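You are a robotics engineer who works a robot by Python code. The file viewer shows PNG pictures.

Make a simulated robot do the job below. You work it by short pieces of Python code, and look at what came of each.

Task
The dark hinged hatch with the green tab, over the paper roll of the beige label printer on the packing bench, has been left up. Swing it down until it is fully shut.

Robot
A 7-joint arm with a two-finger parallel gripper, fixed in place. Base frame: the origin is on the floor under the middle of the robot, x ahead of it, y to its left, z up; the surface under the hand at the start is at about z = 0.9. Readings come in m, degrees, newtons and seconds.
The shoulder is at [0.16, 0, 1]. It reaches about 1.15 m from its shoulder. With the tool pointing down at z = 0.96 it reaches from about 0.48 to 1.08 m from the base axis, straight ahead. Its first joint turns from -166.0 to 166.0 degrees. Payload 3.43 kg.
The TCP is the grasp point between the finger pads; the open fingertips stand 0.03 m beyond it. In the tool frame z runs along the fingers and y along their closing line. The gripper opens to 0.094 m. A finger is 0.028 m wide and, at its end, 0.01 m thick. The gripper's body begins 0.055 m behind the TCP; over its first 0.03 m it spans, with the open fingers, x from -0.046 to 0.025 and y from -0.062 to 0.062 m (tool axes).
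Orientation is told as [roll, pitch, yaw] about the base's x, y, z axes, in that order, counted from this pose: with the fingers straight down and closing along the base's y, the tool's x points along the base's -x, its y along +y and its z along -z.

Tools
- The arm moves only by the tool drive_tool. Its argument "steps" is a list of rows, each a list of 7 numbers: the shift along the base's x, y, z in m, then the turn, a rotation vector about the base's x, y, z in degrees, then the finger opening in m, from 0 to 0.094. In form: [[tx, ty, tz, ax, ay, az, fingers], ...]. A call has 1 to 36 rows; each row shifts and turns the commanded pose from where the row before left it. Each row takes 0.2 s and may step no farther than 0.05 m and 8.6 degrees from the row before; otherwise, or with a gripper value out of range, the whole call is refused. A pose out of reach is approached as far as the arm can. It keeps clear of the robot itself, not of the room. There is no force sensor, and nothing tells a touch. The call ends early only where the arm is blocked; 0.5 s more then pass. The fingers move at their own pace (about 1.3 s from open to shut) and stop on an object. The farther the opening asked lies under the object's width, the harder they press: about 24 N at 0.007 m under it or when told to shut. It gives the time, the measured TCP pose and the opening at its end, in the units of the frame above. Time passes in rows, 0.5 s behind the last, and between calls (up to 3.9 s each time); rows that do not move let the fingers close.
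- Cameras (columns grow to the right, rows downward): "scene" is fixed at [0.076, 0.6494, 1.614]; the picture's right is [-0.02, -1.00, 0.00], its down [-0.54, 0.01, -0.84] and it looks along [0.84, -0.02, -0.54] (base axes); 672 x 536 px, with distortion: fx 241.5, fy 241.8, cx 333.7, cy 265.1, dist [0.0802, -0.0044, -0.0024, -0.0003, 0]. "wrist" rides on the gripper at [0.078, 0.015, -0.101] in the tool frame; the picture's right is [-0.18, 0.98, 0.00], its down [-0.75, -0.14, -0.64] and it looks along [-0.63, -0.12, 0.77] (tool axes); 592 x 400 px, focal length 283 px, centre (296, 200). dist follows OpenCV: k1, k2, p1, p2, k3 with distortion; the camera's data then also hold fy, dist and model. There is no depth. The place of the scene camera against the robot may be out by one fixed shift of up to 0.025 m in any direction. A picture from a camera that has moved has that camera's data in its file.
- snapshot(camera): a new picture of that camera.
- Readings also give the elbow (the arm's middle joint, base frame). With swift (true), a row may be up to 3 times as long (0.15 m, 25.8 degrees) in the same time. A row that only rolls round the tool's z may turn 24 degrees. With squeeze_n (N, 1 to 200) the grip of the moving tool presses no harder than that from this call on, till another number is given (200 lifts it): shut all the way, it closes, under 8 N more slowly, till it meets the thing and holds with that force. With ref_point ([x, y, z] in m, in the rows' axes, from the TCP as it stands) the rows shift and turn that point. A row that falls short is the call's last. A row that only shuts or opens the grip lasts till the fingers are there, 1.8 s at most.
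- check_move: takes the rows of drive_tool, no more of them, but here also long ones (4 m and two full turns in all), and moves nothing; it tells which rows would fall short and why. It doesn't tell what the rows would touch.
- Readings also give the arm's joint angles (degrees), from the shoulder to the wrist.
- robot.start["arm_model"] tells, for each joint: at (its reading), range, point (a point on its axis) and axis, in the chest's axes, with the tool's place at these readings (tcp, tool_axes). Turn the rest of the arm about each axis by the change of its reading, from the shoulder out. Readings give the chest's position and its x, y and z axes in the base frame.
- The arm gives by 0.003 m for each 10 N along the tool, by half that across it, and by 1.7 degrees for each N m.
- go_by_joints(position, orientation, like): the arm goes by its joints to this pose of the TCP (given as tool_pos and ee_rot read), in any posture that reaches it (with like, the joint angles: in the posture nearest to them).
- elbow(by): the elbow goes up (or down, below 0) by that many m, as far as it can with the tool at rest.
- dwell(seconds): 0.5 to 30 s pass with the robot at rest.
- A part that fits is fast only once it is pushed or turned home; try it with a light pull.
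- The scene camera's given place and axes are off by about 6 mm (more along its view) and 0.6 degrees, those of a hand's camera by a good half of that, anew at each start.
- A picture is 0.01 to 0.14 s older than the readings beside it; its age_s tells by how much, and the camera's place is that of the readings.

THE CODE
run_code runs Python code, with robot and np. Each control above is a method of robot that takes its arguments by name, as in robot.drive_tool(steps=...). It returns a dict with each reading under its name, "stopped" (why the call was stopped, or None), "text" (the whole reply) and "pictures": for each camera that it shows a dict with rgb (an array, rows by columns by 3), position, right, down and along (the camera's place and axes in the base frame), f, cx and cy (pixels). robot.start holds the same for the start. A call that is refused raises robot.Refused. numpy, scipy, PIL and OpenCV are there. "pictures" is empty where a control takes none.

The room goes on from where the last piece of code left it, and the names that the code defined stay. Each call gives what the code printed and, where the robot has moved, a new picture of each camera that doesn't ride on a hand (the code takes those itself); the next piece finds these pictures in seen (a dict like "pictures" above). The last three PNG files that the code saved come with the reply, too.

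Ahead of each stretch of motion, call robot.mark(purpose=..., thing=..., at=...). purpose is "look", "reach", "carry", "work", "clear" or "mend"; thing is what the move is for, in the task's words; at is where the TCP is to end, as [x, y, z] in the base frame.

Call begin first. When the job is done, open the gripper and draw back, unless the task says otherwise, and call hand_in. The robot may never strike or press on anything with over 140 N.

Request:
begin()

```text
The code runs in /workdir/runs/start0.
time_s: 0.0
tool_pos: [0.3219, 0.5027, 1.364]
ee_rot: [0.0, 0.0, 0.1]
gripper_width: 0.0942
joint angles: [-72.5, 5.6, -0.3, 79.7, 0.0, 94.8, 72.2]
elbow: [0.1862, 0.0864, 1.4875]
chest position: [0.1602, -0.0012, 0.9984]
chest axes: [[1.0, 0.0, -0.0004], [0.0, 1.0, -0.0001], [0.0004, 0.0001, 1.0]]
at 0 s; pictures: scene
```

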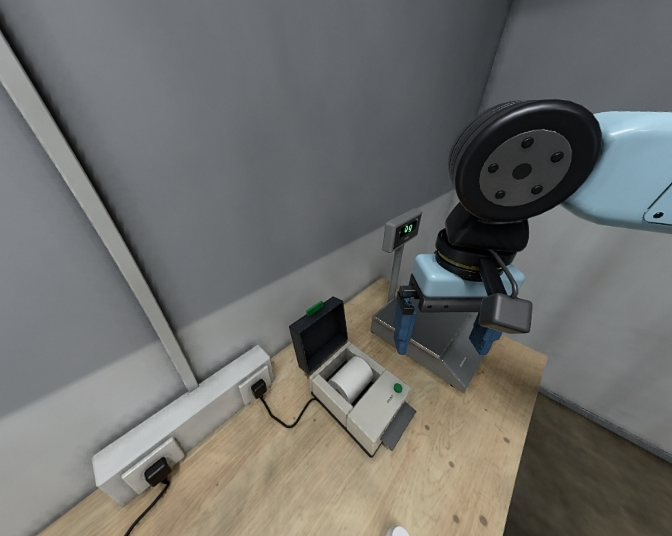

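```python
from PIL import Image
import cv2
print(robot.start.keys())
print(robot.start['arm_model'])
s=robot.snapshot(camera='scene'); w=robot.snapshot(camera='wrist')
print(s['text']); print(w['text'])
S0=s['pictures']['scene']; W0=w['pictures']['wrist']
for p in (S0,W0):
    print({k:v for k,v in p.items() if k!='rgb'})
Image.fromarray(W0['rgb']).resize((1184,800),Image.LANCZOS).save('w0.png')
Image.fromarray(S0['rgb'][280:480,270:450]).resize((1080,1200),Image.LANCZOS).save('s0.png')
```

```text
dict_keys(['stopped', 'text', 'time_s', 'tool_pos', 'ee_rot', 'gripper_width', 'joint angles', 'elbow', 'chest position', 'chest axes', 'pictures', 'arm_model'])
{'at': [-72.51, 5.58, -0.31, 79.65, 0.03, 94.76, 72.21], 'range': [[-164.0, 164.0], [-84.0, 118.0], [-147.0, 147.0], [2.0, 147.0], [-164.0, 164.0], [-115.0, 115.0], [-172.0, 172.0]], 'point': [[-0.0003, 0.0, -0.1585], [-0.0004, -0.0001, 0.0015], [0.004, 0.0138, 0.1503], [0.0271, 0.0867, 0.4932], [0.069, 0.2175, 0.5477], [0.1604, 0.5026, 0.5727], [0.1605, 0.5026, 0.5027]], 'axis': [[0.0004, 0.0001, -1.0], [-0.9538, 0.3005, -0.0003], [0.0289, 0.0927, 0.9953], [-0.9522, 0.3056, -0.0009], [0.3045, 0.9489, 0.0832], [-0.9522, 0.3056, -0.0004], [0.0004, 0.0001, -1.0]], 'slides': [False, False, False, False, False, False, False], 'tcp': [0.1605, 0.5026, 0.3677], 'tool_axes': [[-1.0, 0.0, -0.0004], [0.0, 1.0, 0.0001], [0.0004, 0.0001, -1.0]]}
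taken
taken
{'position': array([0.076 , 0.6494, 1.614 ]), 'right': array([-0.0208, -0.9998,  0.    ]), 'down': array([-0.5389,  0.0112, -0.8423]), 'along': array([ 0.8421, -0.0175, -0.5391]), 'f': 241.5, 'cx': 333.7, 'cy': 265.1, 'fy': 241.8, 'dist': array([ 0.0802, -0.0044, -0.0024, -0.0003,  0.    ]), 'model': 'radial', 'age_s': 0.028}
{'position': array([0.2443, 0.5179, 1.4642]), 'right': array([ 1.859e-01,  9.826e-01, -6.000e-04]), 'down': array([ 0.7542, -0.1423,  0.6411]), 'along': array([ 0.6298, -0.1196, -0.7675]), 'f': 283.0, 'cx': 296.0, 'cy': 200.0, 'age_s': 0.028}
at 0 s; pictures: w0.png, s0.png
```

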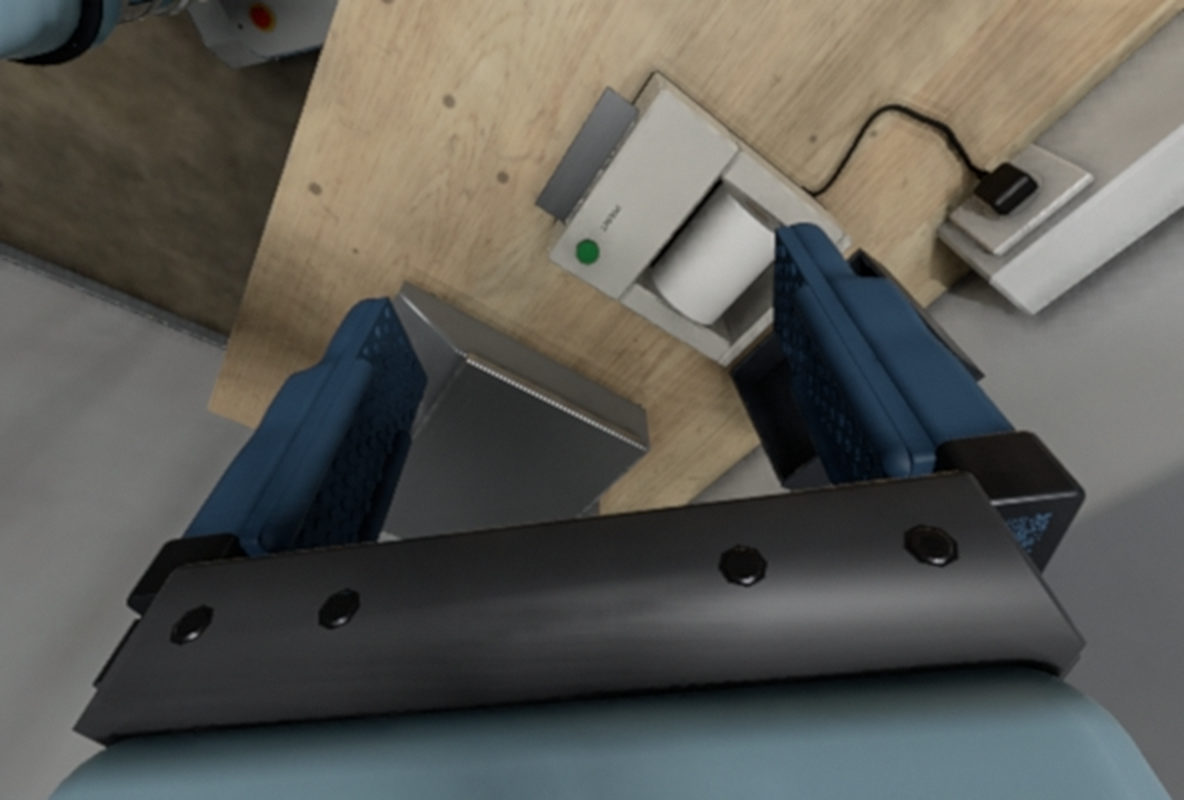

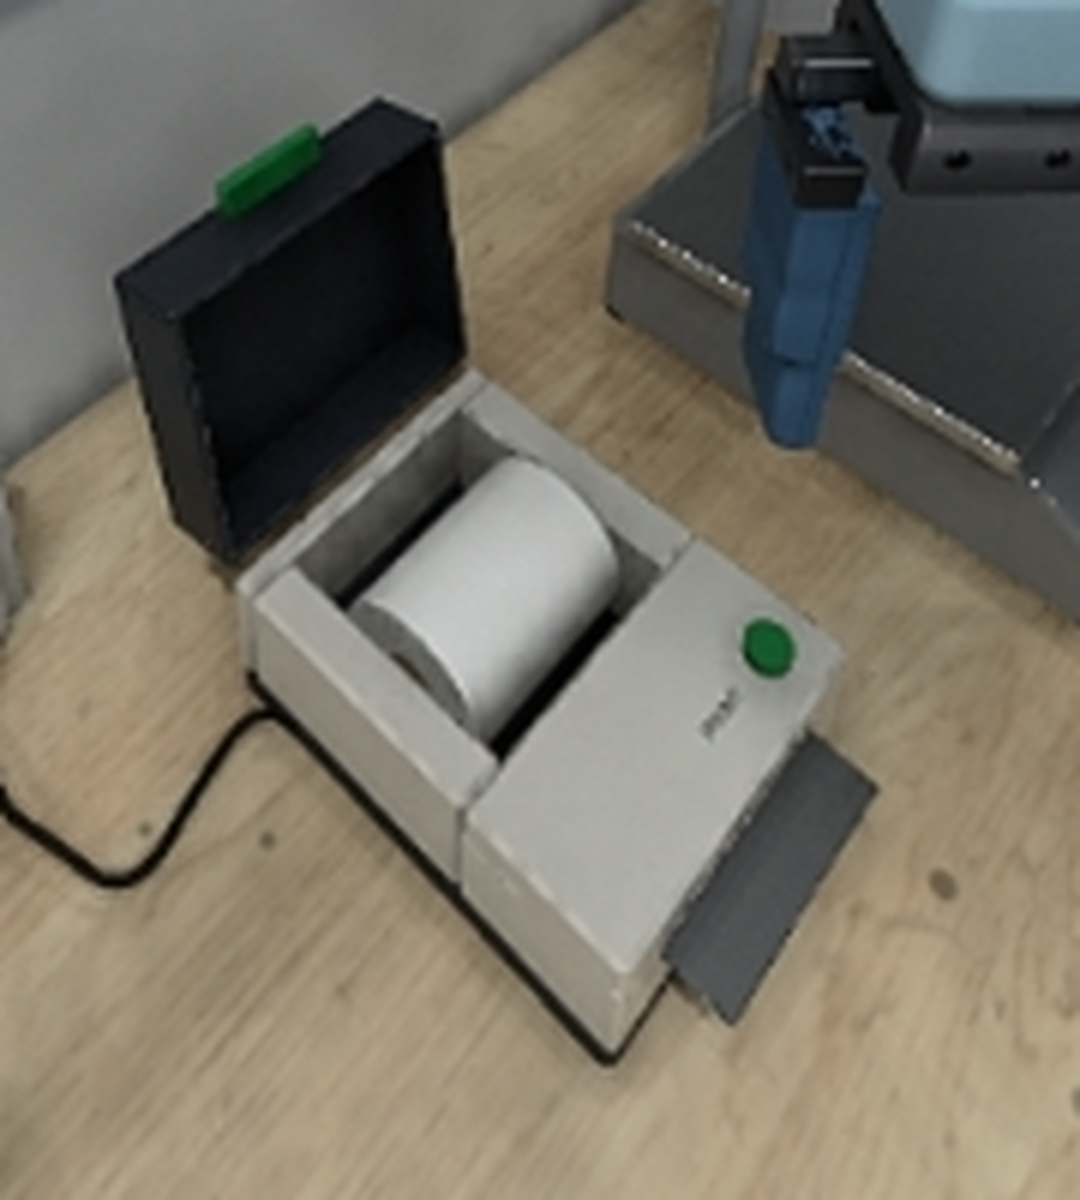

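```python
def ray(p,uv):
    u,v=uv
    if 'dist' in p:
        K=np.array([[p['f'],0,p['cx']],[0,p['fy'],p['cy']],[0,0,1]])
        x,y=cv2.undistortPointsIter(np.array([[[u,v]]],float),K,np.array(p['dist']),None,None,(3,100,1e-9))[0,0]
    else:
        x,y=(u-p['cx'])/p['f'],(v-p['cy'])/p['f']
    d=x*p['right']+y*p['down']+p['along']
    return np.array(p['position']),d/np.linalg.norm(d)
def proj(p,X):
    X=np.atleast_2d(X)-p['position']
    c=np.stack([X@p['right'],X@p['down'],X@p['along']],1)
    x,y=c[:,0]/c[:,2],c[:,1]/c[:,2]
    if 'dist' in p:
        k1,k2,p1,p2,k3=p['dist']; r2=x*x+y*y
        g=1+k1*r2+k2*r2**2+k3*r2**3
        x,y=x*g+2*p1*x*y+p2*(r2+2*x*x), y*g+p1*(r2+2*y*y)+2*p2*x*y
    return np.stack([p['cx']+p['f']*x,p['cy']+p.get('fy',p['f'])*y],1)
def tri(rs):
    A=sum(np.eye(3)-np.outer(d,d) for o,d in rs); b=sum((np.eye(3)-np.outer(d,d))@o for o,d in rs)
    X=np.linalg.solve(A,b)
    return X,[np.linalg.norm(np.cross(X-o,d)) for o,d in rs]
def onz(r,z):
    o,d=r; return o+d*(z-o[2])/d[2]
sc=lambda x,y:((x+.5)/6-.5+270,(y+.5)/6-.5+280)
wc=lambda x,y:((x+.5)/2-.5,(y+.5)/2-.5)
pts={'btn':((768,645),(587,251)),'FL':((622,970),(660,76)),'FR':((843,655),(552,257)),'RR':((474,370),(724,362)),'trayR':((877,790),(537,204)),'trayL':((733,1024),(610,87)),'seamL':((466,815),(739,150)),'seamR':((693,538),(621,299)),'RL':((240,585),(849,240)),'knot':((943,884),(503,177))}
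for k,(a,b) in pts.items():
    X,e=tri([ray(S0,sc(*a)),ray(W0,wc(*b))]); print(k,X.round(4),np.round(e,4))
Image.fromarray(W0['rgb'][20:270,250:510]).resize((1300,1250),Image.LANCZOS).save('w0.png')
Image.fromarray(S0['rgb']).resize((1344,1072),Image.LANCZOS).save('s0.png')
g=(255*(S0['rgb'][285:395,280:370]/255.)**0.55).astype(np.uint8)
Image.fromarray(g).resize((1080,1320),Image.BICUBIC).save('s1.png')
```

```text
btn [0.4714 0.466  0.9589] [0.0046 0.0046]
FL [0.3415 0.5528 0.9608] [0.0003 0.0003]
FR [0.4777 0.4282 0.9422] [0.0061 0.0061]
RR [0.6209 0.5894 0.9678] [0.0031 0.0031]
trayR [0.437  0.4199 0.9053] [0.0061 0.0061]
trayL [0.3462 0.5087 0.9157] [0.006 0.006]
seamL [0.407 0.611 0.95 ] [0.0062 0.0062]
seamR [0.5239 0.4902 0.9638] [0.0059 0.0059]
RL [0.5087 0.7125 0.9534] [0.0044 0.0044]
knot [0.4249 0.3819 0.845 ] [0.0044 0.0044]
at 0 s; pictures: w0.png, s0.png, s1.png
```

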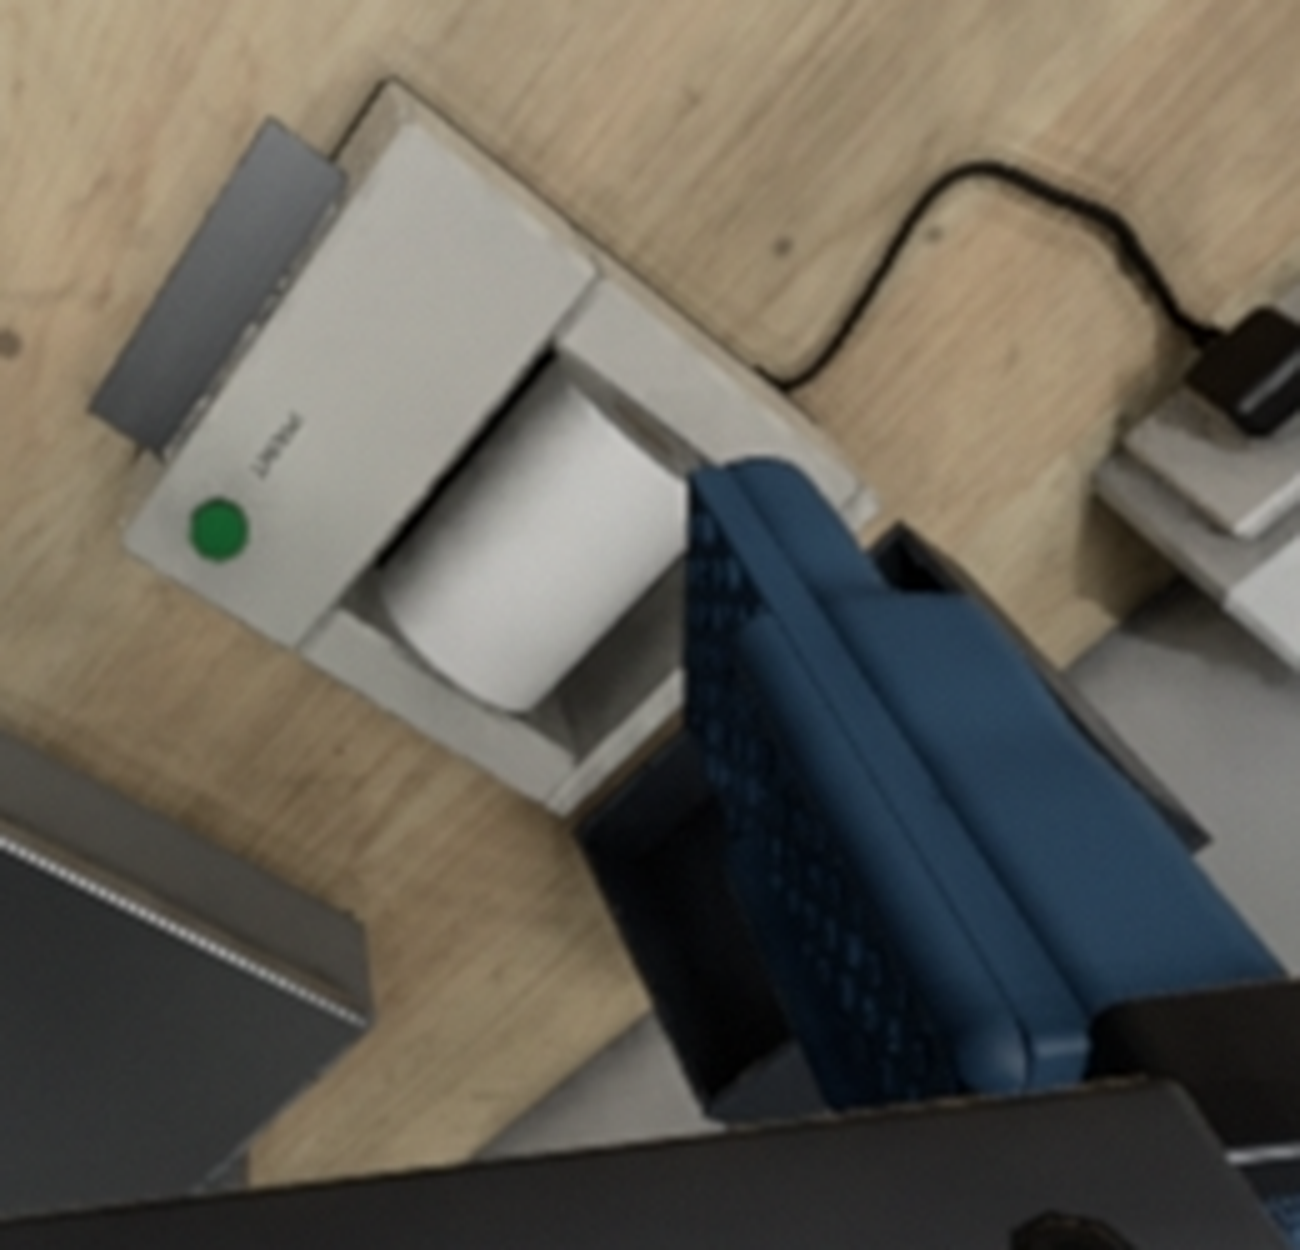

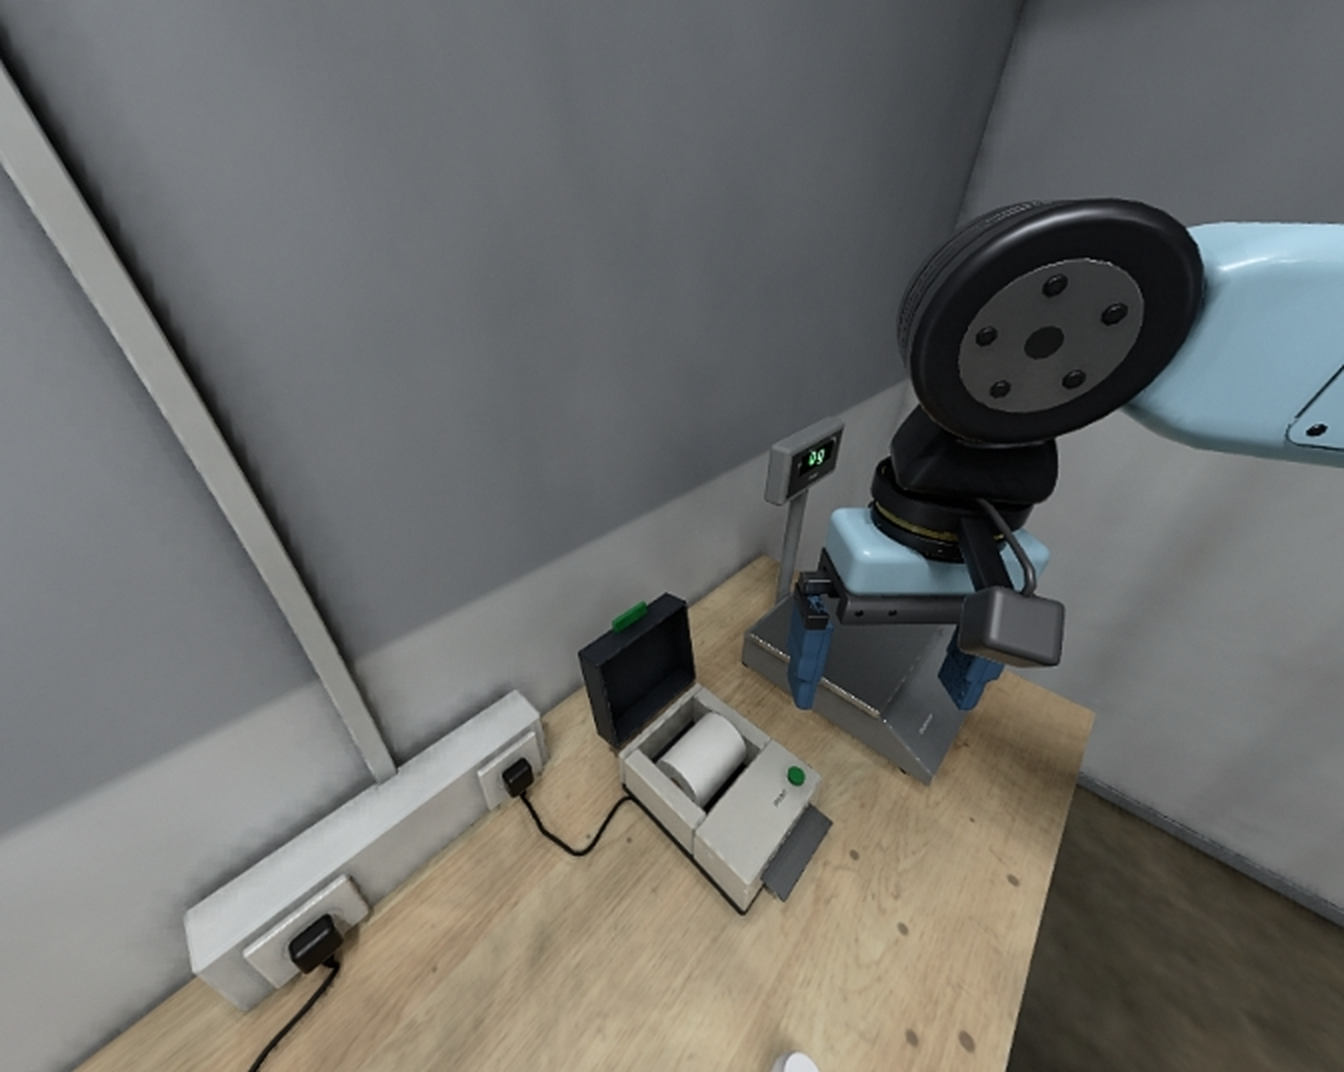

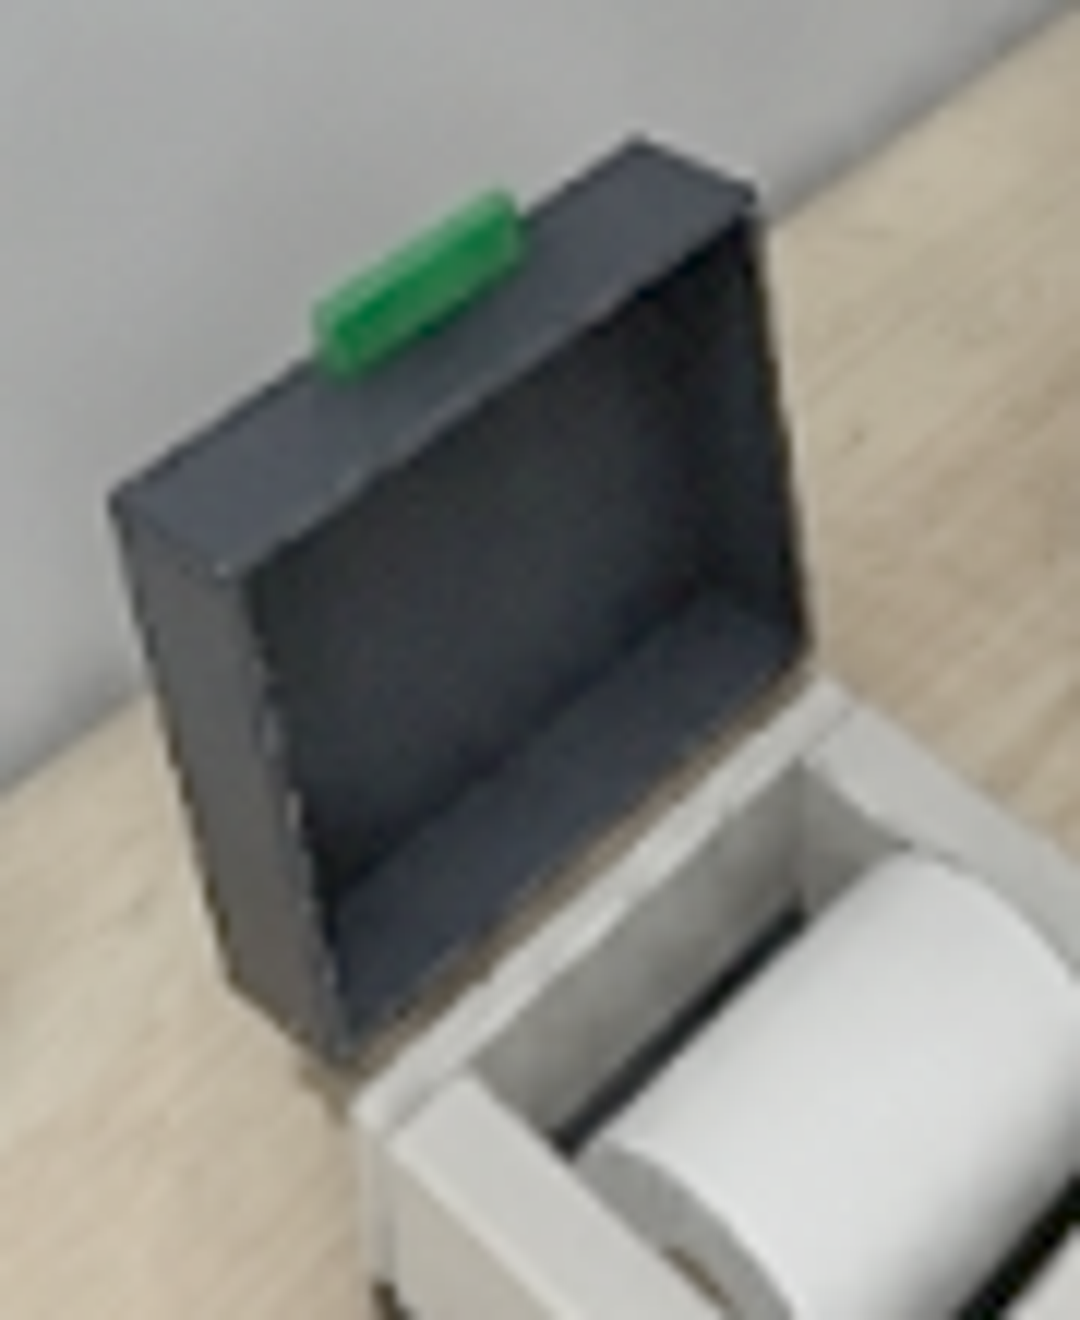

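```python
from scipy.optimize import least_squares
from scipy.spatial.transform import Rotation as Ro
s1=lambda x,y:((x+.5)/12-.5+280,(y+.5)/12-.5+285)
w1=lambda x,y:((x+.5)/5-.5+250,(y+.5)/5-.5+20)
tcp=np.array(robot.start['tool_pos'])
print(proj(S0,[tcp+[0,.052,-.03],tcp+[0,-.052,-.03]]), sc(793,445))
print(proj(W0,[tcp+[0,.047,-.03],tcp+[0,-.047,-.03]]))
Image.fromarray(S0['rgb'][260:380,380:540]).resize((1280,960),Image.LANCZOS).save('s1.png')
# printer frame: origin rear top edge middle; a = forward (toward front), b = left as seen in the scene pic, z up
names=['x','y','z','yaw','W','L','Ls','th','Lh','D','ha','hz','Wh','H','tw','tl','td']
def frame(q):
    yaw=np.radians(q['yaw']); f=np.array([np.cos(yaw),np.sin(yaw),0]); l=np.array([f[1],-f[0],0]); return np.array([q['x'],q['y'],q['z']]),f,l
def model(q,th=None):
    O,f,l=frame(q); Z=np.array([0,0,1.]); W=q['W']/2
    th=np.radians(q['th'] if th is None else th)
    e=f*np.cos(th)+Z*np.sin(th); n=-f*np.sin(th)+Z*np.cos(th)
    Hh=O+f*q['ha']+Z*q['hz']; Wh=q['Wh']/2
    m={}
    for s,sg in (('L',1),('R',-1)):
        m['R'+s]=O+l*W*sg; m['F'+s]=O+l*W*sg+f*q['L']; m['seam'+s]=O+l*W*sg+f*q['Ls']
        m['bF'+s]=m['F'+s]-Z*q['H']; m['bR'+s]=m['R'+s]-Z*q['H']
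        m['h0'+s]=Hh+l*Wh*sg; m['h1'+s]=m['h0'+s]+e*q['Lh']; m['h2'+s]=m['h1'+s]+n*q['D']; m['h3'+s]=m['h0'+s]+n*q['D']
        m['tab'+s]=Hh+l*sg*q['tw']/2+e*(q['Lh']+q['tl'])+n*q['td']
    return m
obsS={'RL':s1(355,1105),'RR':s1(823,675),'FL':sc(622,972),'FR':sc(845,655),'seamL':sc(464,815),'seamR':sc(693,537),'bFL':sc(608,1066),'bRL':sc(247,685),
 'h0L':s1(340,1068),'h0R':s1(812,650),'h1L':s1(230,575),'h1R':s1(757,190),'h2L':s1(108,497),'h2R':s1(638,135),'h3L':s1(230,990),'tabL':s1(320,315),'tabR':s1(503,190)}
obsW={'RL':w1(878,508),'RR':w1(563,817),'FL':w1(408,120),'FR':w1(120,540),'seamL':w1(602,272),'seamR':w1(297,651),'bFL':w1(390,73),'h0L':w1(900,520),'h0R':w1(572,828),'h1R':w1(705,1115),'h2L':w1(1213,840)}
free={'btn':(sc(768,645),w1(219,529)),'trayR':(sc(877,790),w1(89,410)),'trayL':(sc(733,1024),w1(270,117)),'k1':(sc(943,884),w1(8,344)),'k2':(sc(267,840),w1(783,246)),'k3':(sc(145,829),w1(934,235)),
 'k4':((1013/2-.25,880/2-.25),wc(315,188)),'k5':((903/2-.25,929/2-.25),wc(449,101)),'corner':((1095/2-.25,712/2-.25),wc(207,408))}
def adj(p,dp,dr):
    R=Ro.from_rotvec(np.radians(dr)).as_matrix(); o=dict(p); o['position']=p['position']+dp
    for k in ('right','down','along'): o[k]=R@p[k]
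    return o
q0=dict(x=.56,y=.65,z=.97,yaw=-135,W=.16,L=.22,Ls=.14,th=100,Lh=.14,D=.04,ha=-.005,hz=.005,Wh=.16,H=.08,tw=.05,tl=.015,td=.035)
F0=[tri([ray(S0,a),ray(W0,b)])[0] for a,b in free.values()]
def unpack(v):
    n=len(names); return dict(zip(names,v[:n])),v[n:n+12],v[n+12:].reshape(-1,3)
def res(v):
    q,c,F=unpack(v); m=model(q); S=adj(S0,c[:3],c[3:6]); Wc=adj(W0,c[6:9],c[9:12]); r=[]
    for k,uv in obsS.items(): r+=list((proj(S,m[k])[0]-uv)/.6)
    for k,uv in obsW.items(): r+=list((proj(Wc,m[k])[0]-uv)/.7)
    for (k,(a,b)),X in zip(free.items(),F):
        r+=list((proj(S,X)[0]-a)/.5)+list((proj(Wc,X)[0]-b)/.5)
        if k[0]=='k' or k=='corner': r.append((X[2]-(q['z']-q['H']))/.002)
    r+=list(c[:3]/.013)+list(c[3:6]/.5)+list(c[6:9]/.003)+list(c[9:12]/.3)
    r+=list((proj(S,tcp+[0,.052,-.03])[0]-sc(793,440))/1.5)
    r+=list((proj(S,tcp+[0,-.052,-.03])[0]-(483,352))/2)
    r.append((q['z']-q['H']-.9)/.02)
    return np.array(r)
v0=np.r_[[q0[k] for k in names],np.zeros(12),np.ravel(F0)]
sol=least_squares(res,v0,loss='soft_l1'); q,c,F=unpack(sol.x)
sd=np.sqrt(np.diag(np.linalg.inv(sol.jac.T@sol.jac)))
for k,s_ in zip(names,sd): print(k,round(q[k],4),round(s_,4))
print(c.round(4)); print(dict(zip(free,F.round(4)))); print(res(sol.x).round(1))
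```

```text
[[394.42012337 334.44597292]
 [466.46525421 334.34127916]] (401.75, 353.75)
[[385.2940448  142.48091852]
 [211.56780826 170.84826546]]
x 0.5697 0.0112
y 0.6522 0.0039
z 0.9829 0.0142
yaw -135.1122 0.3315
W 0.1663 0.005
L 0.2173 0.0065
Ls 0.1391 0.0043
th 99.5161 0.8659
Lh 0.149 0.0048
D 0.0412 0.002
ha -0.0047 0.0019
hz 0.007 0.0027
Wh 0.1672 0.005
H 0.0814 0.0036
tw 0.0574 0.0032
tl 0.0199 0.0023
td 0.0294 0.0027
[ 0.0341  0.003   0.0009 -0.0732  0.6218 -0.0363  0.0098  0.0029  0.0008
  0.1194 -0.0486  0.0643]
{'btn': array([0.4704, 0.4765, 0.9951]), 'trayR': array([0.4363, 0.4335, 0.9486]), 'trayL': array([0.3528, 0.5154, 0.9554]), 'k1': array([0.422 , 0.4012, 0.9014]), 'k2': array([0.4414, 0.6966, 0.9015]), 'k3': array([0.4477, 0.7517, 0.9013]), 'k4': array([0.3976, 0.2161, 0.9014]), 'k5': array([0.3479, 0.3725, 0.9012]), 'corner': array([ 0.6364, -0.0643,  0.9016])}
[-0.  -0.   0.3  0.5  0.6  1.   0.3 -0.4 -0.  -1.1  0.3  0.  -0.2  2.2
 -0.5 -0.7 -0.2  0.9  0.3 -0.  -0.8  0.1  0.1 -0.1  0.1 -0.1  0.1  0.1
 -0.1 -1.1 -0.1 -0.1  0.1  0.1  0.9 -0.7 -0.  -1.1  1.   0.9  1.2  0.7
 -0.8  1.1 -0.1 -0.6 -0.5 -0.3 -0.6 -0.1  0.4  0.2 -0.   0.3 -0.5  0.
  0.3  0.5  0.3  0.3 -0.4 -0.3 -0.3 -0.2 -0.1 -0.  -0.  -0.   0.  -0.2
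 -0.  -0.1 -0.   0.2  0.2  0.2  0.2 -0.   0.3  0.1  0.2  0.  -0.1  0.
 -0.2 -0.  -0.1 -0.  -0.2 -0.5 -0.2 -0.4 -0.2 -0.   0.4  0.   0.3  0.
  2.6  0.2  0.1 -0.1  1.2 -0.1  3.3  1.   0.3  0.4 -0.2  0.2  0.1 -0.7
 -1.3  0.   0.1]
at 0 s; pictures: s1.png
```

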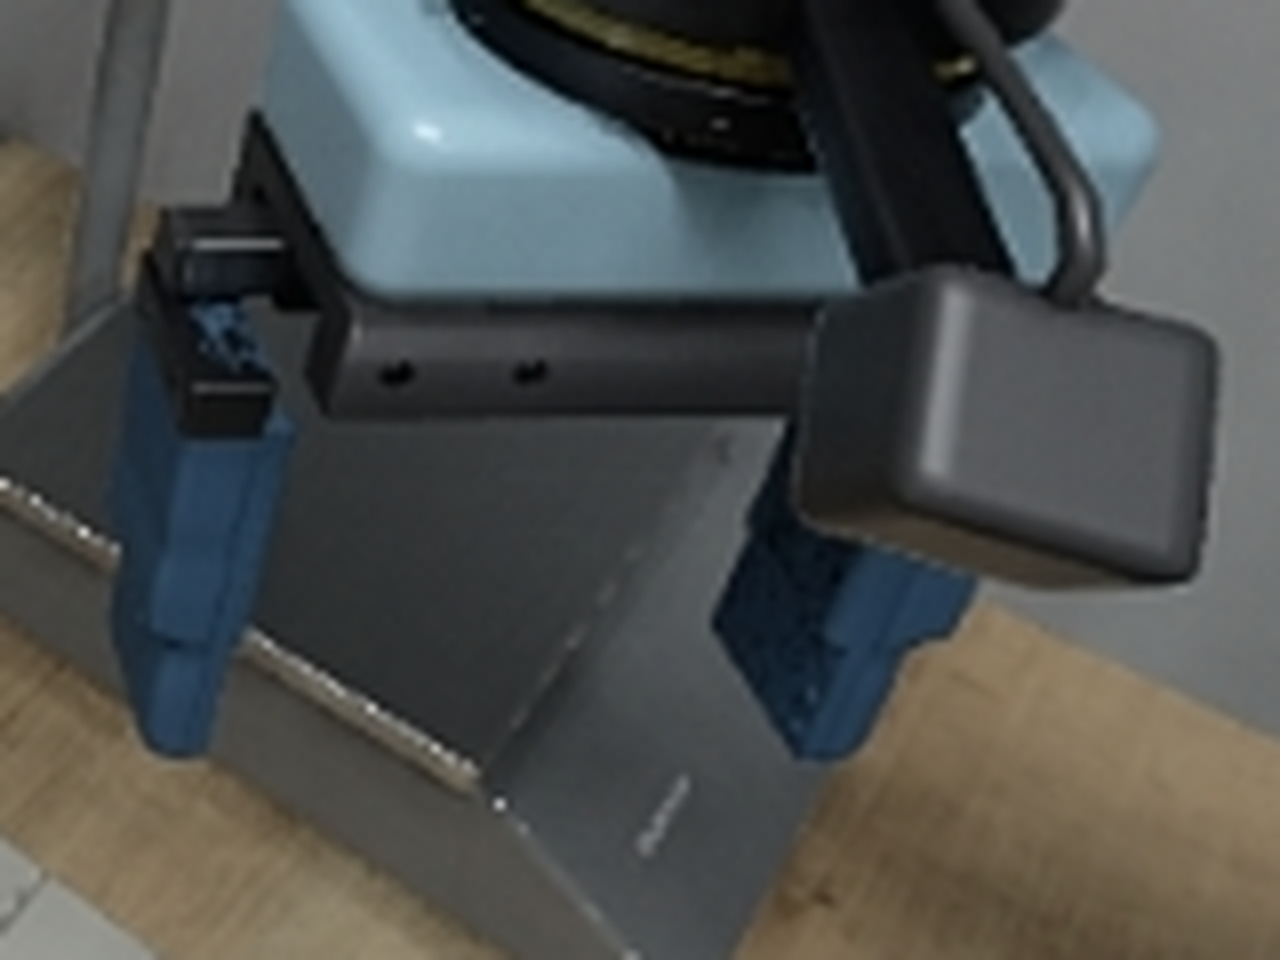

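```python
s2=lambda x,y:((x+.5)/8-.5+380,(y+.5)/8-.5+260)
def res(v):
    q,c,F=unpack(v); m=model(q); S=adj(S0,c[:3],c[3:6]); Wc=adj(W0,c[6:9],c[9:12]); r=[]
    for k,uv in obsS.items(): r+=list((proj(S,m[k])[0]-uv)/.6)
    for k,uv in obsW.items(): r+=list((proj(Wc,m[k])[0]-uv)/.7)
    for (k,(a,b)),X in zip(free.items(),F):
        r+=list((proj(S,X)[0]-a)/.5)+list((proj(Wc,X)[0]-b)/.5)
        if k[0]=='k' or k=='corner': r.append((X[2]-(q['z']-q['H']))/.002)
    r+=list(c[:3]/.013)+list(c[3:6]/.5)+list(c[6:9]/.003)+list(c[9:12]/.3)
    r+=list((proj(S,tcp+[-.014,.051,-.03])[0]-s2(180,757))/1.5)
    r+=list((proj(S,tcp+[-.014,-.047,-.03])[0]-s2(805,762))/1.5)
    r+=list((proj(S,tcp+[.014,-.047,-.03])[0]-s2(713,625))/1.5)
    r.append((q['z']-q['H']-.9)/.02)
    return np.array(r)
sol=least_squares(res,v0,loss='soft_l1'); q,c,F=unpack(sol.x)
sd=np.sqrt(np.diag(np.linalg.inv(sol.jac.T@sol.jac)))
for k,s_ in zip(names,sd): print(k,round(q[k],4),round(s_,4))
print(c.round(4)); print(dict(zip(free,F.round(4)))); print(res(sol.x).round(1)[-20:])
S=adj(S0,c[:3],c[3:6]); Wc=adj(W0,c[6:9],c[9:12]); O,f,l=frame(q); zt=q['z']-q['H']
loc=lambda X:np.array([(X-O)@f,(X-O)@l,X[2]-O[2]]).round(3)
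for uv in [(765,555),(690,608),(580,690),(545,712),(190,980),(80,1070)]:
    X=onz(ray(S,(uv[0]/2,uv[1]/2)),zt); print('wall',X.round(3),loc(X))
for uv in [(745,665),(925,785),(783,610)]:
    X=onz(ray(S,(uv[0]/2,uv[1]/2)),zt); print('scale',X.round(3),loc(X))
for k,X in model(q).items(): print(k,X.round(3),loc(X))
```

```text
x 0.5588 0.0103
y 0.6511 0.0042
z 0.9853 0.0139
yaw -135.076 0.3347
W 0.1649 0.0049
L 0.2155 0.0063
Ls 0.1379 0.0042
th 99.5089 0.8619
Lh 0.1477 0.0047
D 0.0409 0.0019
ha -0.0046 0.0019
hz 0.007 0.0027
Wh 0.1659 0.0049
H 0.0806 0.0036
tw 0.057 0.0031
tl 0.0196 0.0023
td 0.0292 0.0027
[ 2.580e-02  1.500e-03 -2.600e-03 -7.130e-02  5.106e-01  7.000e-04
  2.400e-03  2.800e-03 -5.000e-04  1.040e-01  2.540e-02  1.024e-01]
{'btn': array([0.4606, 0.4767, 0.9972]), 'trayR': array([0.4269, 0.4339, 0.9508]), 'trayL': array([0.344 , 0.5153, 0.9575]), 'k1': array([0.4125, 0.402 , 0.9046]), 'k2': array([0.4315, 0.695 , 0.9047]), 'k3': array([0.4378, 0.7496, 0.9046]), 'k4': array([0.3885, 0.2185, 0.9046]), 'k5': array([0.3391, 0.3736, 0.9044]), 'corner': array([ 0.6254, -0.0594,  0.9048])}
[ 0.   2.   0.1 -0.2 -0.1  1.   0.   0.8  0.9 -0.2  0.3  0.1  0.3  0.8
  0.1 -0.9 -0.1 -0.5 -0.2  0.2]
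wall [1.067 0.388 0.905] [-0.174 -0.545 -0.081]
wall [0.878 0.585 0.905] [-0.18  -0.272 -0.081]
wall [0.671 0.792 0.905] [-0.179  0.02  -0.081]
wall [0.629 0.845 0.905] [-0.186  0.088 -0.081]
wall [0.324 1.148 0.905] [-0.185  0.517 -0.081]
wall [0.269 1.195 0.905] [-0.179  0.59  -0.081]
scale [0.721 0.492 0.905] [-0.003 -0.227 -0.081]
scale [0.501 0.268 0.905] [ 0.312 -0.23  -0.081]
scale [0.869 0.388 0.905] [-0.034 -0.405 -0.081]
RL [0.501 0.709 0.985] [-0.     0.082  0.   ]
FL [0.348 0.557 0.985] [0.216 0.082 0.   ]
seamL [0.403 0.612 0.985] [0.138 0.082 0.   ]
bFL [0.348 0.557 0.905] [ 0.216  0.082 -0.081]
bRL [0.501 0.709 0.905] [-0.     0.082 -0.081]
h0L [0.504 0.713 0.992] [-0.005  0.083  0.007]
h1L [0.521 0.73  1.138] [-0.029  0.083  0.153]
h2L [0.549 0.759 1.131] [-0.069  0.083  0.146]
h3L [0.532 0.742 0.985] [-0.045  0.083  0.   ]
tabL [0.582 0.714 1.152] [-0.061  0.029  0.167]
RR [0.617 0.593 0.985] [ 0.    -0.082  0.   ]
FR [0.464 0.441 0.985] [ 0.216 -0.082  0.   ]
seamR [0.519 0.495 0.985] [ 0.138 -0.082  0.   ]
bFR [0.464 0.441 0.905] [ 0.216 -0.082 -0.081]
bRR [0.617 0.593 0.905] [ 0.    -0.082 -0.081]
h0R [0.621 0.596 0.992] [-0.005 -0.083  0.007]
h1R [0.638 0.613 1.138] [-0.029 -0.083  0.153]
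h2R [0.667 0.641 1.131] [-0.069 -0.083  0.146]
h3R [0.649 0.624 0.985] [-0.045 -0.083  0.   ]
tabR [0.622 0.674 1.152] [-0.061 -0.029  0.167]
at 0 s; pictures: none, as the robot has not moved
```

```python
Z=np.array([0,0,1.])
def P(a,b,z): return O+f*a+l*b+Z*z
def ori(tilt):
    # tool x along the printer's forward direction; fingers leaning 'tilt' degrees toward the wall
    yaw=np.degrees(np.arctan2(-f[1],-f[0]))
    ax=np.cross(-Z,-f)
    return Ro.from_rotvec(ax*np.radians(tilt))*Ro.from_euler('z',yaw,degrees=True)
cmd=[tcp.copy(),Ro.from_euler('xyz',robot.start['ee_rot'],degrees=True)]
def rows_for(poses,g=0.094):
    p,R=cmd; out=[]
    for i,(pp,RR) in enumerate(poses):
        out.append([*map(float,pp-p),*map(float,np.degrees((RR*R.inv()).as_rotvec())),float(g if np.isscalar(g) else g[i])]); p,R=pp,RR
    return out
def go(poses,g=0.094):
    r=robot.drive_tool(steps=rows_for(poses,g)); cmd[0],cmd[1]=poses[-1]; print(r['text']); return r
def ease(n):
    v=np.minimum(np.minimum(np.arange(1,n+1),np.arange(n,0,-1)),2.5); return np.cumsum(v)/v.sum()
def line(p1,R1,n):
    p,R=cmd; rv=(R1*R.inv()).as_rotvec()
    return [(p+(p1-p)*t,Ro.from_rotvec(rv*t)*R) for t in ease(n)]
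print(ori(10).apply([0,0,-1]),ori(10).as_euler('xyz',degrees=True))
ps=line(P(.06,0,.30),ori(7),8)
print(np.round(rows_for(ps),3))
rest=[(P(-.10,0,.23),ori(10)),(P(-.10,0,.15),ori(10)),(P(0,0,.17),ori(8)),(P(.1,0,.075),ori(0))]
print(robot.check_move(steps=rows_for(ps+rest))['text'])
```

```text
[ 0.12295058  0.12262481 -0.98480775] [  0.         -10.          44.92399392]
[[ 1.200e-02  7.000e-03 -5.000e-03  1.720e-01 -4.150e-01  2.798e+00
   9.400e-02]
 [ 2.400e-02  1.300e-02 -1.000e-02  3.440e-01 -8.290e-01  5.596e+00
   9.400e-02]
 [ 3.000e-02  1.700e-02 -1.200e-02  4.300e-01 -1.037e+00  6.995e+00
   9.400e-02]
 [ 3.000e-02  1.700e-02 -1.200e-02  4.300e-01 -1.037e+00  6.995e+00
   9.400e-02]
 [ 3.000e-02  1.700e-02 -1.200e-02  4.300e-01 -1.037e+00  6.995e+00
   9.400e-02]
 [ 3.000e-02  1.700e-02 -1.200e-02  4.300e-01 -1.037e+00  6.995e+00
   9.400e-02]
 [ 2.400e-02  1.300e-02 -1.000e-02  3.440e-01 -8.290e-01  5.596e+00
   9.400e-02]
 [ 1.200e-02  7.000e-03 -5.000e-03  1.720e-01 -4.150e-01  2.798e+00
   9.400e-02]]
every row is in reach
at 0 s; pictures: scene
```

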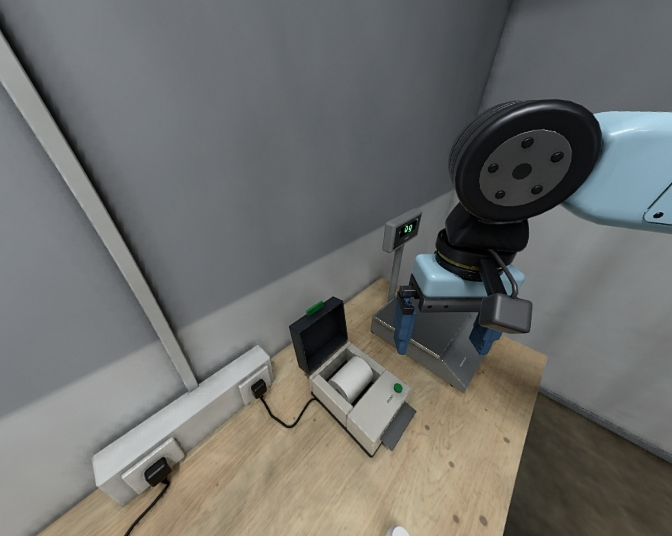

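```python
tgt=P(.05,0,.275)
robot.mark(purpose='reach',thing='dark hinged hatch of the label printer',at=tgt.tolist())
r1=go(line(tgt,ori(6),8))
W1=robot.snapshot(camera='wrist')['pictures']['wrist']; S1=robot.snapshot(camera='scene')['pictures']['scene']
def overlay(p,pc,m,box,k,name,gam=.7):
    x0,y0,x1,y1=box
    g=(255*(p['rgb'][y0:y1,x0:x1]/255.)**gam).astype(np.uint8)
    im=np.array(Image.fromarray(g).resize(((x1-x0)*k,(y1-y0)*k),Image.BICUBIC))
    for kk,X in m.items():
        u,v=proj(pc,X)[0]; pt=(int(round((u-x0+.5)*k-.5)),int(round((v-y0+.5)*k-.5)))
        if abs(pt[0])<5000 and abs(pt[1])<5000:
            cv2.circle(im,pt,3,(255,0,0),-1); cv2.putText(im,kk,(pt[0]+5,pt[1]-5),0,.5,(255,255,0),1)
    Image.fromarray(im).save(name)
overlay(W1,W1,model(q),(0,0,592,400),2,'w1.png')
overlay(W1,W1,{},(160,20,460,260),5,'w1z.png',.55)
```

```text
time_s: 2.8
tool_pos: [0.5221, 0.6179, 1.2612]
ee_rot: [0.2, -6.1, 44.5]
gripper_width: 0.0942
joint angles: [-58.6, 25.4, 2.3, 65.4, -2.5, 83.3, 16.2]
elbow: [0.2922, 0.2166, 1.4334]
joints allow a turn about the tool's z of: [170.0, -200.0]
chest position: [0.1603, -0.0012, 0.9984]
chest axes: [[1.0, 0.0, -0.0005], [0.0, 1.0, -0.0001], [0.0005, 0.0001, 1.0]]
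at 3 s; pictures: scene, w1.png, w1z.png
```

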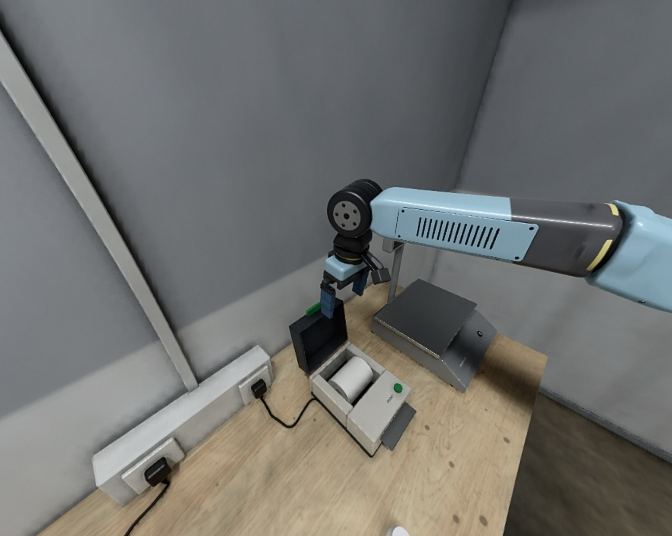

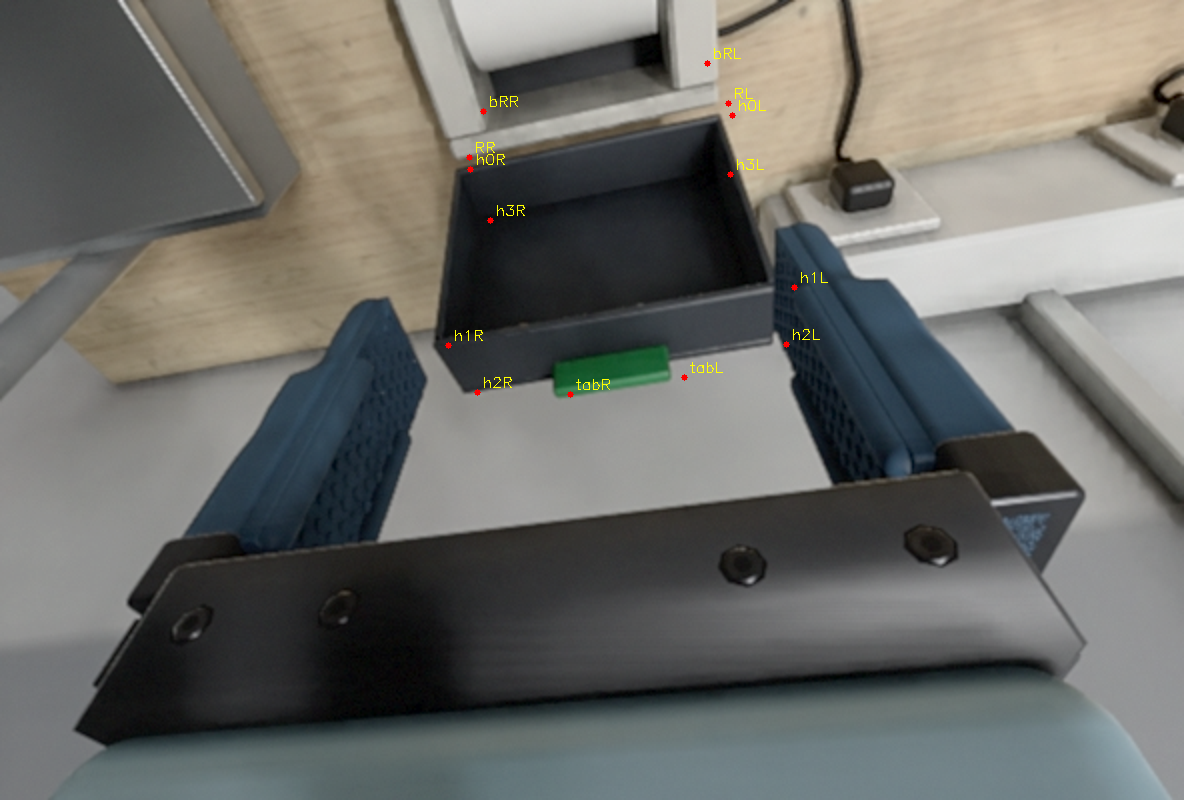

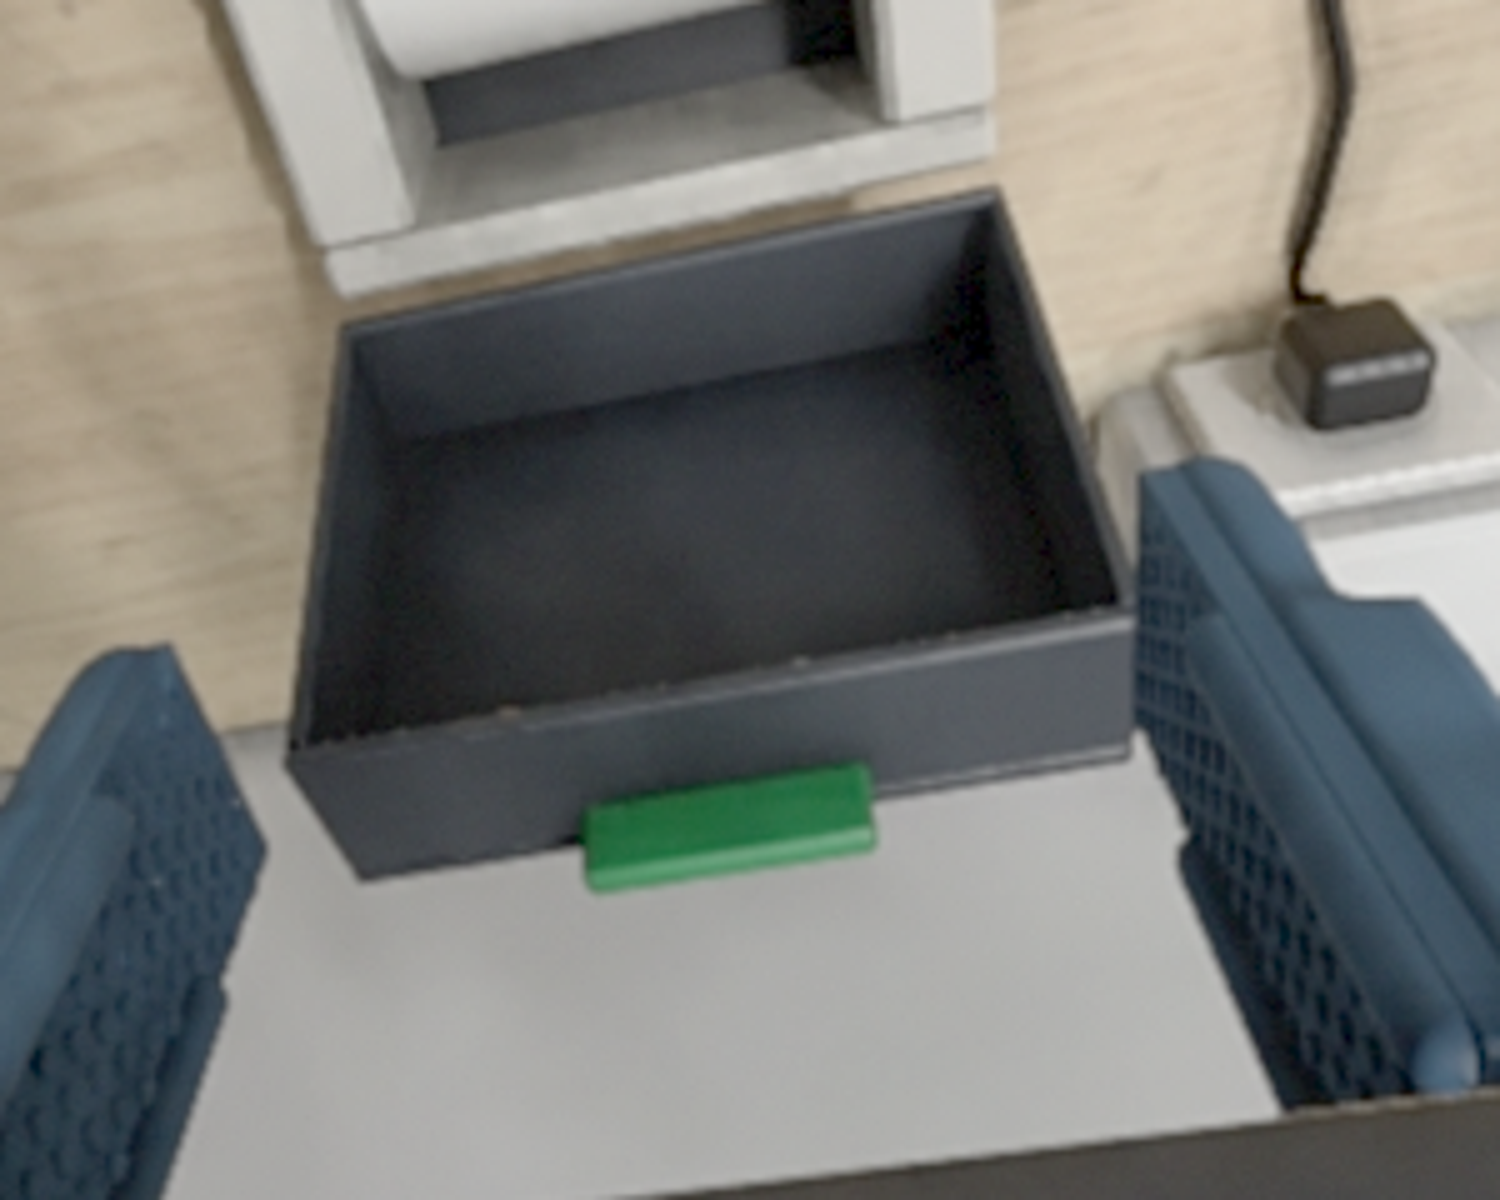

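```python
w2=lambda x,y:((x+.5)/5-.5+160,(y+.5)/5-.5+20)
obsW1={'RL':w2(996,156),'RR':w2(343,299),'h0L':w2(999,185),'h0R':w2(341,325),'h1R':w2(286,763),'h1L':w2(1134,612),'h2R':w2(360,882),'h2L':w2(1131,757),'tabR':w2(587,882),'tabL':w2(877,840)}
def adjc(p,dp,dr):
    B=np.stack([p['right'],p['down'],p['along']],1); return adj(p,B@dp,B@dr)
tcp1=np.array(r1['tool_pos']); R1=Ro.from_euler('xyz',r1['ee_rot'],degrees=True)
extraW=[(W1,obsW1)]
def res(v):
    q,c,F=unpack(v); m=model(q); S=adj(S0,c[:3],c[3:6]); Wc=adjc(W0,c[6:9],c[9:12]); r=[]
    for k,uv in obsS.items(): r+=list((proj(S,m[k])[0]-uv)/.6)
    for k,uv in obsW.items(): r+=list((proj(Wc,m[k])[0]-uv)/.7)
    for Wp,ob in extraW:
        Wd=adjc(Wp,c[6:9],c[9:12])
        for k,uv in ob.items(): r+=list((proj(Wd,m[k])[0]-uv)/.7)
    for (k,(a,b)),X in zip(free.items(),F):
        r+=list((proj(S,X)[0]-a)/.5)+list((proj(Wc,X)[0]-b)/.5)
        if k[0]=='k' or k=='corner': r.append((X[2]-(q['z']-q['H']))/.002)
    r+=list(c[:3]/.013)+list(c[3:6]/.5)+list(c[6:9]/.003)+list(c[9:12]/.3)
    r+=list((proj(S,tcp+[-.014,.051,-.03])[0]-s2(180,757))/1.5)
    r+=list((proj(S,tcp+[-.014,-.047,-.03])[0]-s2(805,762))/1.5)
    r+=list((proj(S,tcp+[.014,-.047,-.03])[0]-s2(713,625))/1.5)
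    r.append((q['z']-q['H']-.9)/.02)
    return np.array(r)
sol=least_squares(res,sol.x,loss='soft_l1'); q,c,F=unpack(sol.x)
sd=np.sqrt(np.diag(np.linalg.inv(sol.jac.T@sol.jac)))
for k,s_ in zip(names,sd): print(k,round(q[k],4),round(s_,4))
print(c.round(4)); print(res(sol.x).round(1))
S=adj(S0,c[:3],c[3:6]); O,f,l=frame(q); zt=q['z']-q['H']; W1c=adjc(W1,c[6:9],c[9:12])
for uv in [(765,555),(690,608),(580,690)]:
    X=onz(ray(S,(uv[0]/2,uv[1]/2)),zt); print('wall',X.round(3),loc(X))
for uv in [(120,382),(430,329)]:
    X=onz(ray(W1c,wc(*uv)),zt); print('wall',X.round(3),loc(X))
for k,X in model(q).items(): print(k,X.round(3),loc(X))
print(loc(tcp1))
overlay(W1,W1c,model(q),(160,20,460,260),4,'w1z.png',.55)
overlay(S1,S,{},(280,170,440,400),5,'s1.png',.7)
```

```text
x 0.5665 0.0029
y 0.6522 0.0016
z 0.9788 0.0058
yaw -134.9556 0.3066
W 0.1682 0.002
L 0.2186 0.0021
Ls 0.1401 0.0016
th 99.5266 0.536
Lh 0.1484 0.0022
D 0.0417 0.0011
ha -0.0036 0.0013
hz 0.009 0.0024
Wh 0.1681 0.002
H 0.0801 0.003
tw 0.0589 0.0014
tl 0.0197 0.0018
td 0.0294 0.0024
[ 0.024   0.0025 -0.0028 -0.0483  0.211  -0.0828  0.0034  0.002   0.0033
 -0.1153  0.065   0.1031]
[-0.5  0.4  0.1  0.6  0.6  0.8  0.3 -1.2 -0.1 -0.9  0.3 -0.3 -0.1  2.
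 -1.  -0.6 -0.1  0.8  0.3 -0.1 -0.6 -0.1  0.  -0.   0.1 -0.1 -0.1  0.2
 -0.2 -1.2 -0.2  0.2  0.5  0.1  1.4 -1.3  0.1 -0.9  0.6  0.8  0.9  1.6
 -1.   0.7 -0.4 -0.1 -0.6 -0.3 -0.6 -0.1  0.4  0.6 -0.2  0.4 -0.4 -0.3
 -1.2  0.5  0.1 -1.2 -0.1  0.3  0.8 -0.6 -0.6 -0.4  3.3  0.8  0.3 -0.6
 -0.6  0.2  0.2  0.5 -0.1 -0.3  0.3  0.3  0.2  0.2 -0.5 -0.3 -0.4 -0.3
 -0.2 -0.2 -0.2 -0.1  0.1 -0.2  0.  -0.1 -0.   0.3  0.2  0.2  0.2 -0.1
  0.3  0.   0.2  0.  -0.1  0.2 -0.1  0.1 -0.1 -0.  -0.1 -0.6 -0.2 -0.5
 -0.2  0.1  0.8  0.2  0.6  0.1  1.8  0.2 -0.2 -0.1  0.4 -0.2  1.1  0.7
  1.1 -0.4  0.2  0.3  1.1  0.2 -0.8 -0.1 -0.4 -0.1 -0.1]
wall [1.084 0.384 0.899] [-0.176 -0.556 -0.08 ]
wall [0.891 0.585 0.899] [-0.181 -0.278 -0.08 ]
wall [0.681 0.795 0.899] [-0.181  0.02  -0.08 ]
wall [1.087 0.395 0.899] [-0.186 -0.55  -0.08 ]
wall [0.837 0.647 0.899] [-0.187 -0.196 -0.08 ]
RL [0.507 0.712 0.979] [0.    0.084 0.   ]
FL [0.353 0.557 0.979] [0.219 0.084 0.   ]
seamL [0.408 0.612 0.979] [0.14  0.084 0.   ]
bFL [0.353 0.557 0.899] [ 0.219  0.084 -0.08 ]
bRL [0.507 0.712 0.899] [ 0.     0.084 -0.08 ]
h0L [0.51  0.714 0.988] [-0.004  0.084  0.009]
h1L [0.527 0.732 1.134] [-0.028  0.084  0.155]
h2L [0.556 0.761 1.127] [-0.069  0.084  0.148]
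h3L [0.539 0.743 0.981] [-0.045  0.084  0.002]
tabL [0.588 0.716 1.149] [-0.06   0.029  0.17 ]
RR [0.626 0.593 0.979] [-0.    -0.084  0.   ]
FR [0.472 0.438 0.979] [ 0.219 -0.084  0.   ]
seamR [0.527 0.494 0.979] [ 0.14  -0.084  0.   ]
bFR [0.472 0.438 0.899] [ 0.219 -0.084 -0.08 ]
bRR [0.626 0.593 0.899] [-0.    -0.084 -0.08 ]
h0R [0.628 0.595 0.988] [-0.004 -0.084  0.009]
h1R [0.646 0.613 1.134] [-0.028 -0.084  0.155]
h2R [0.675 0.642 1.127] [-0.069 -0.084  0.148]
h3R [0.658 0.624 0.981] [-0.045 -0.084  0.002]
tabR [0.63  0.674 1.149] [-0.06  -0.029  0.17 ]
[0.056 0.007 0.282]
at 3 s; pictures: w1z.png, s1.png
```

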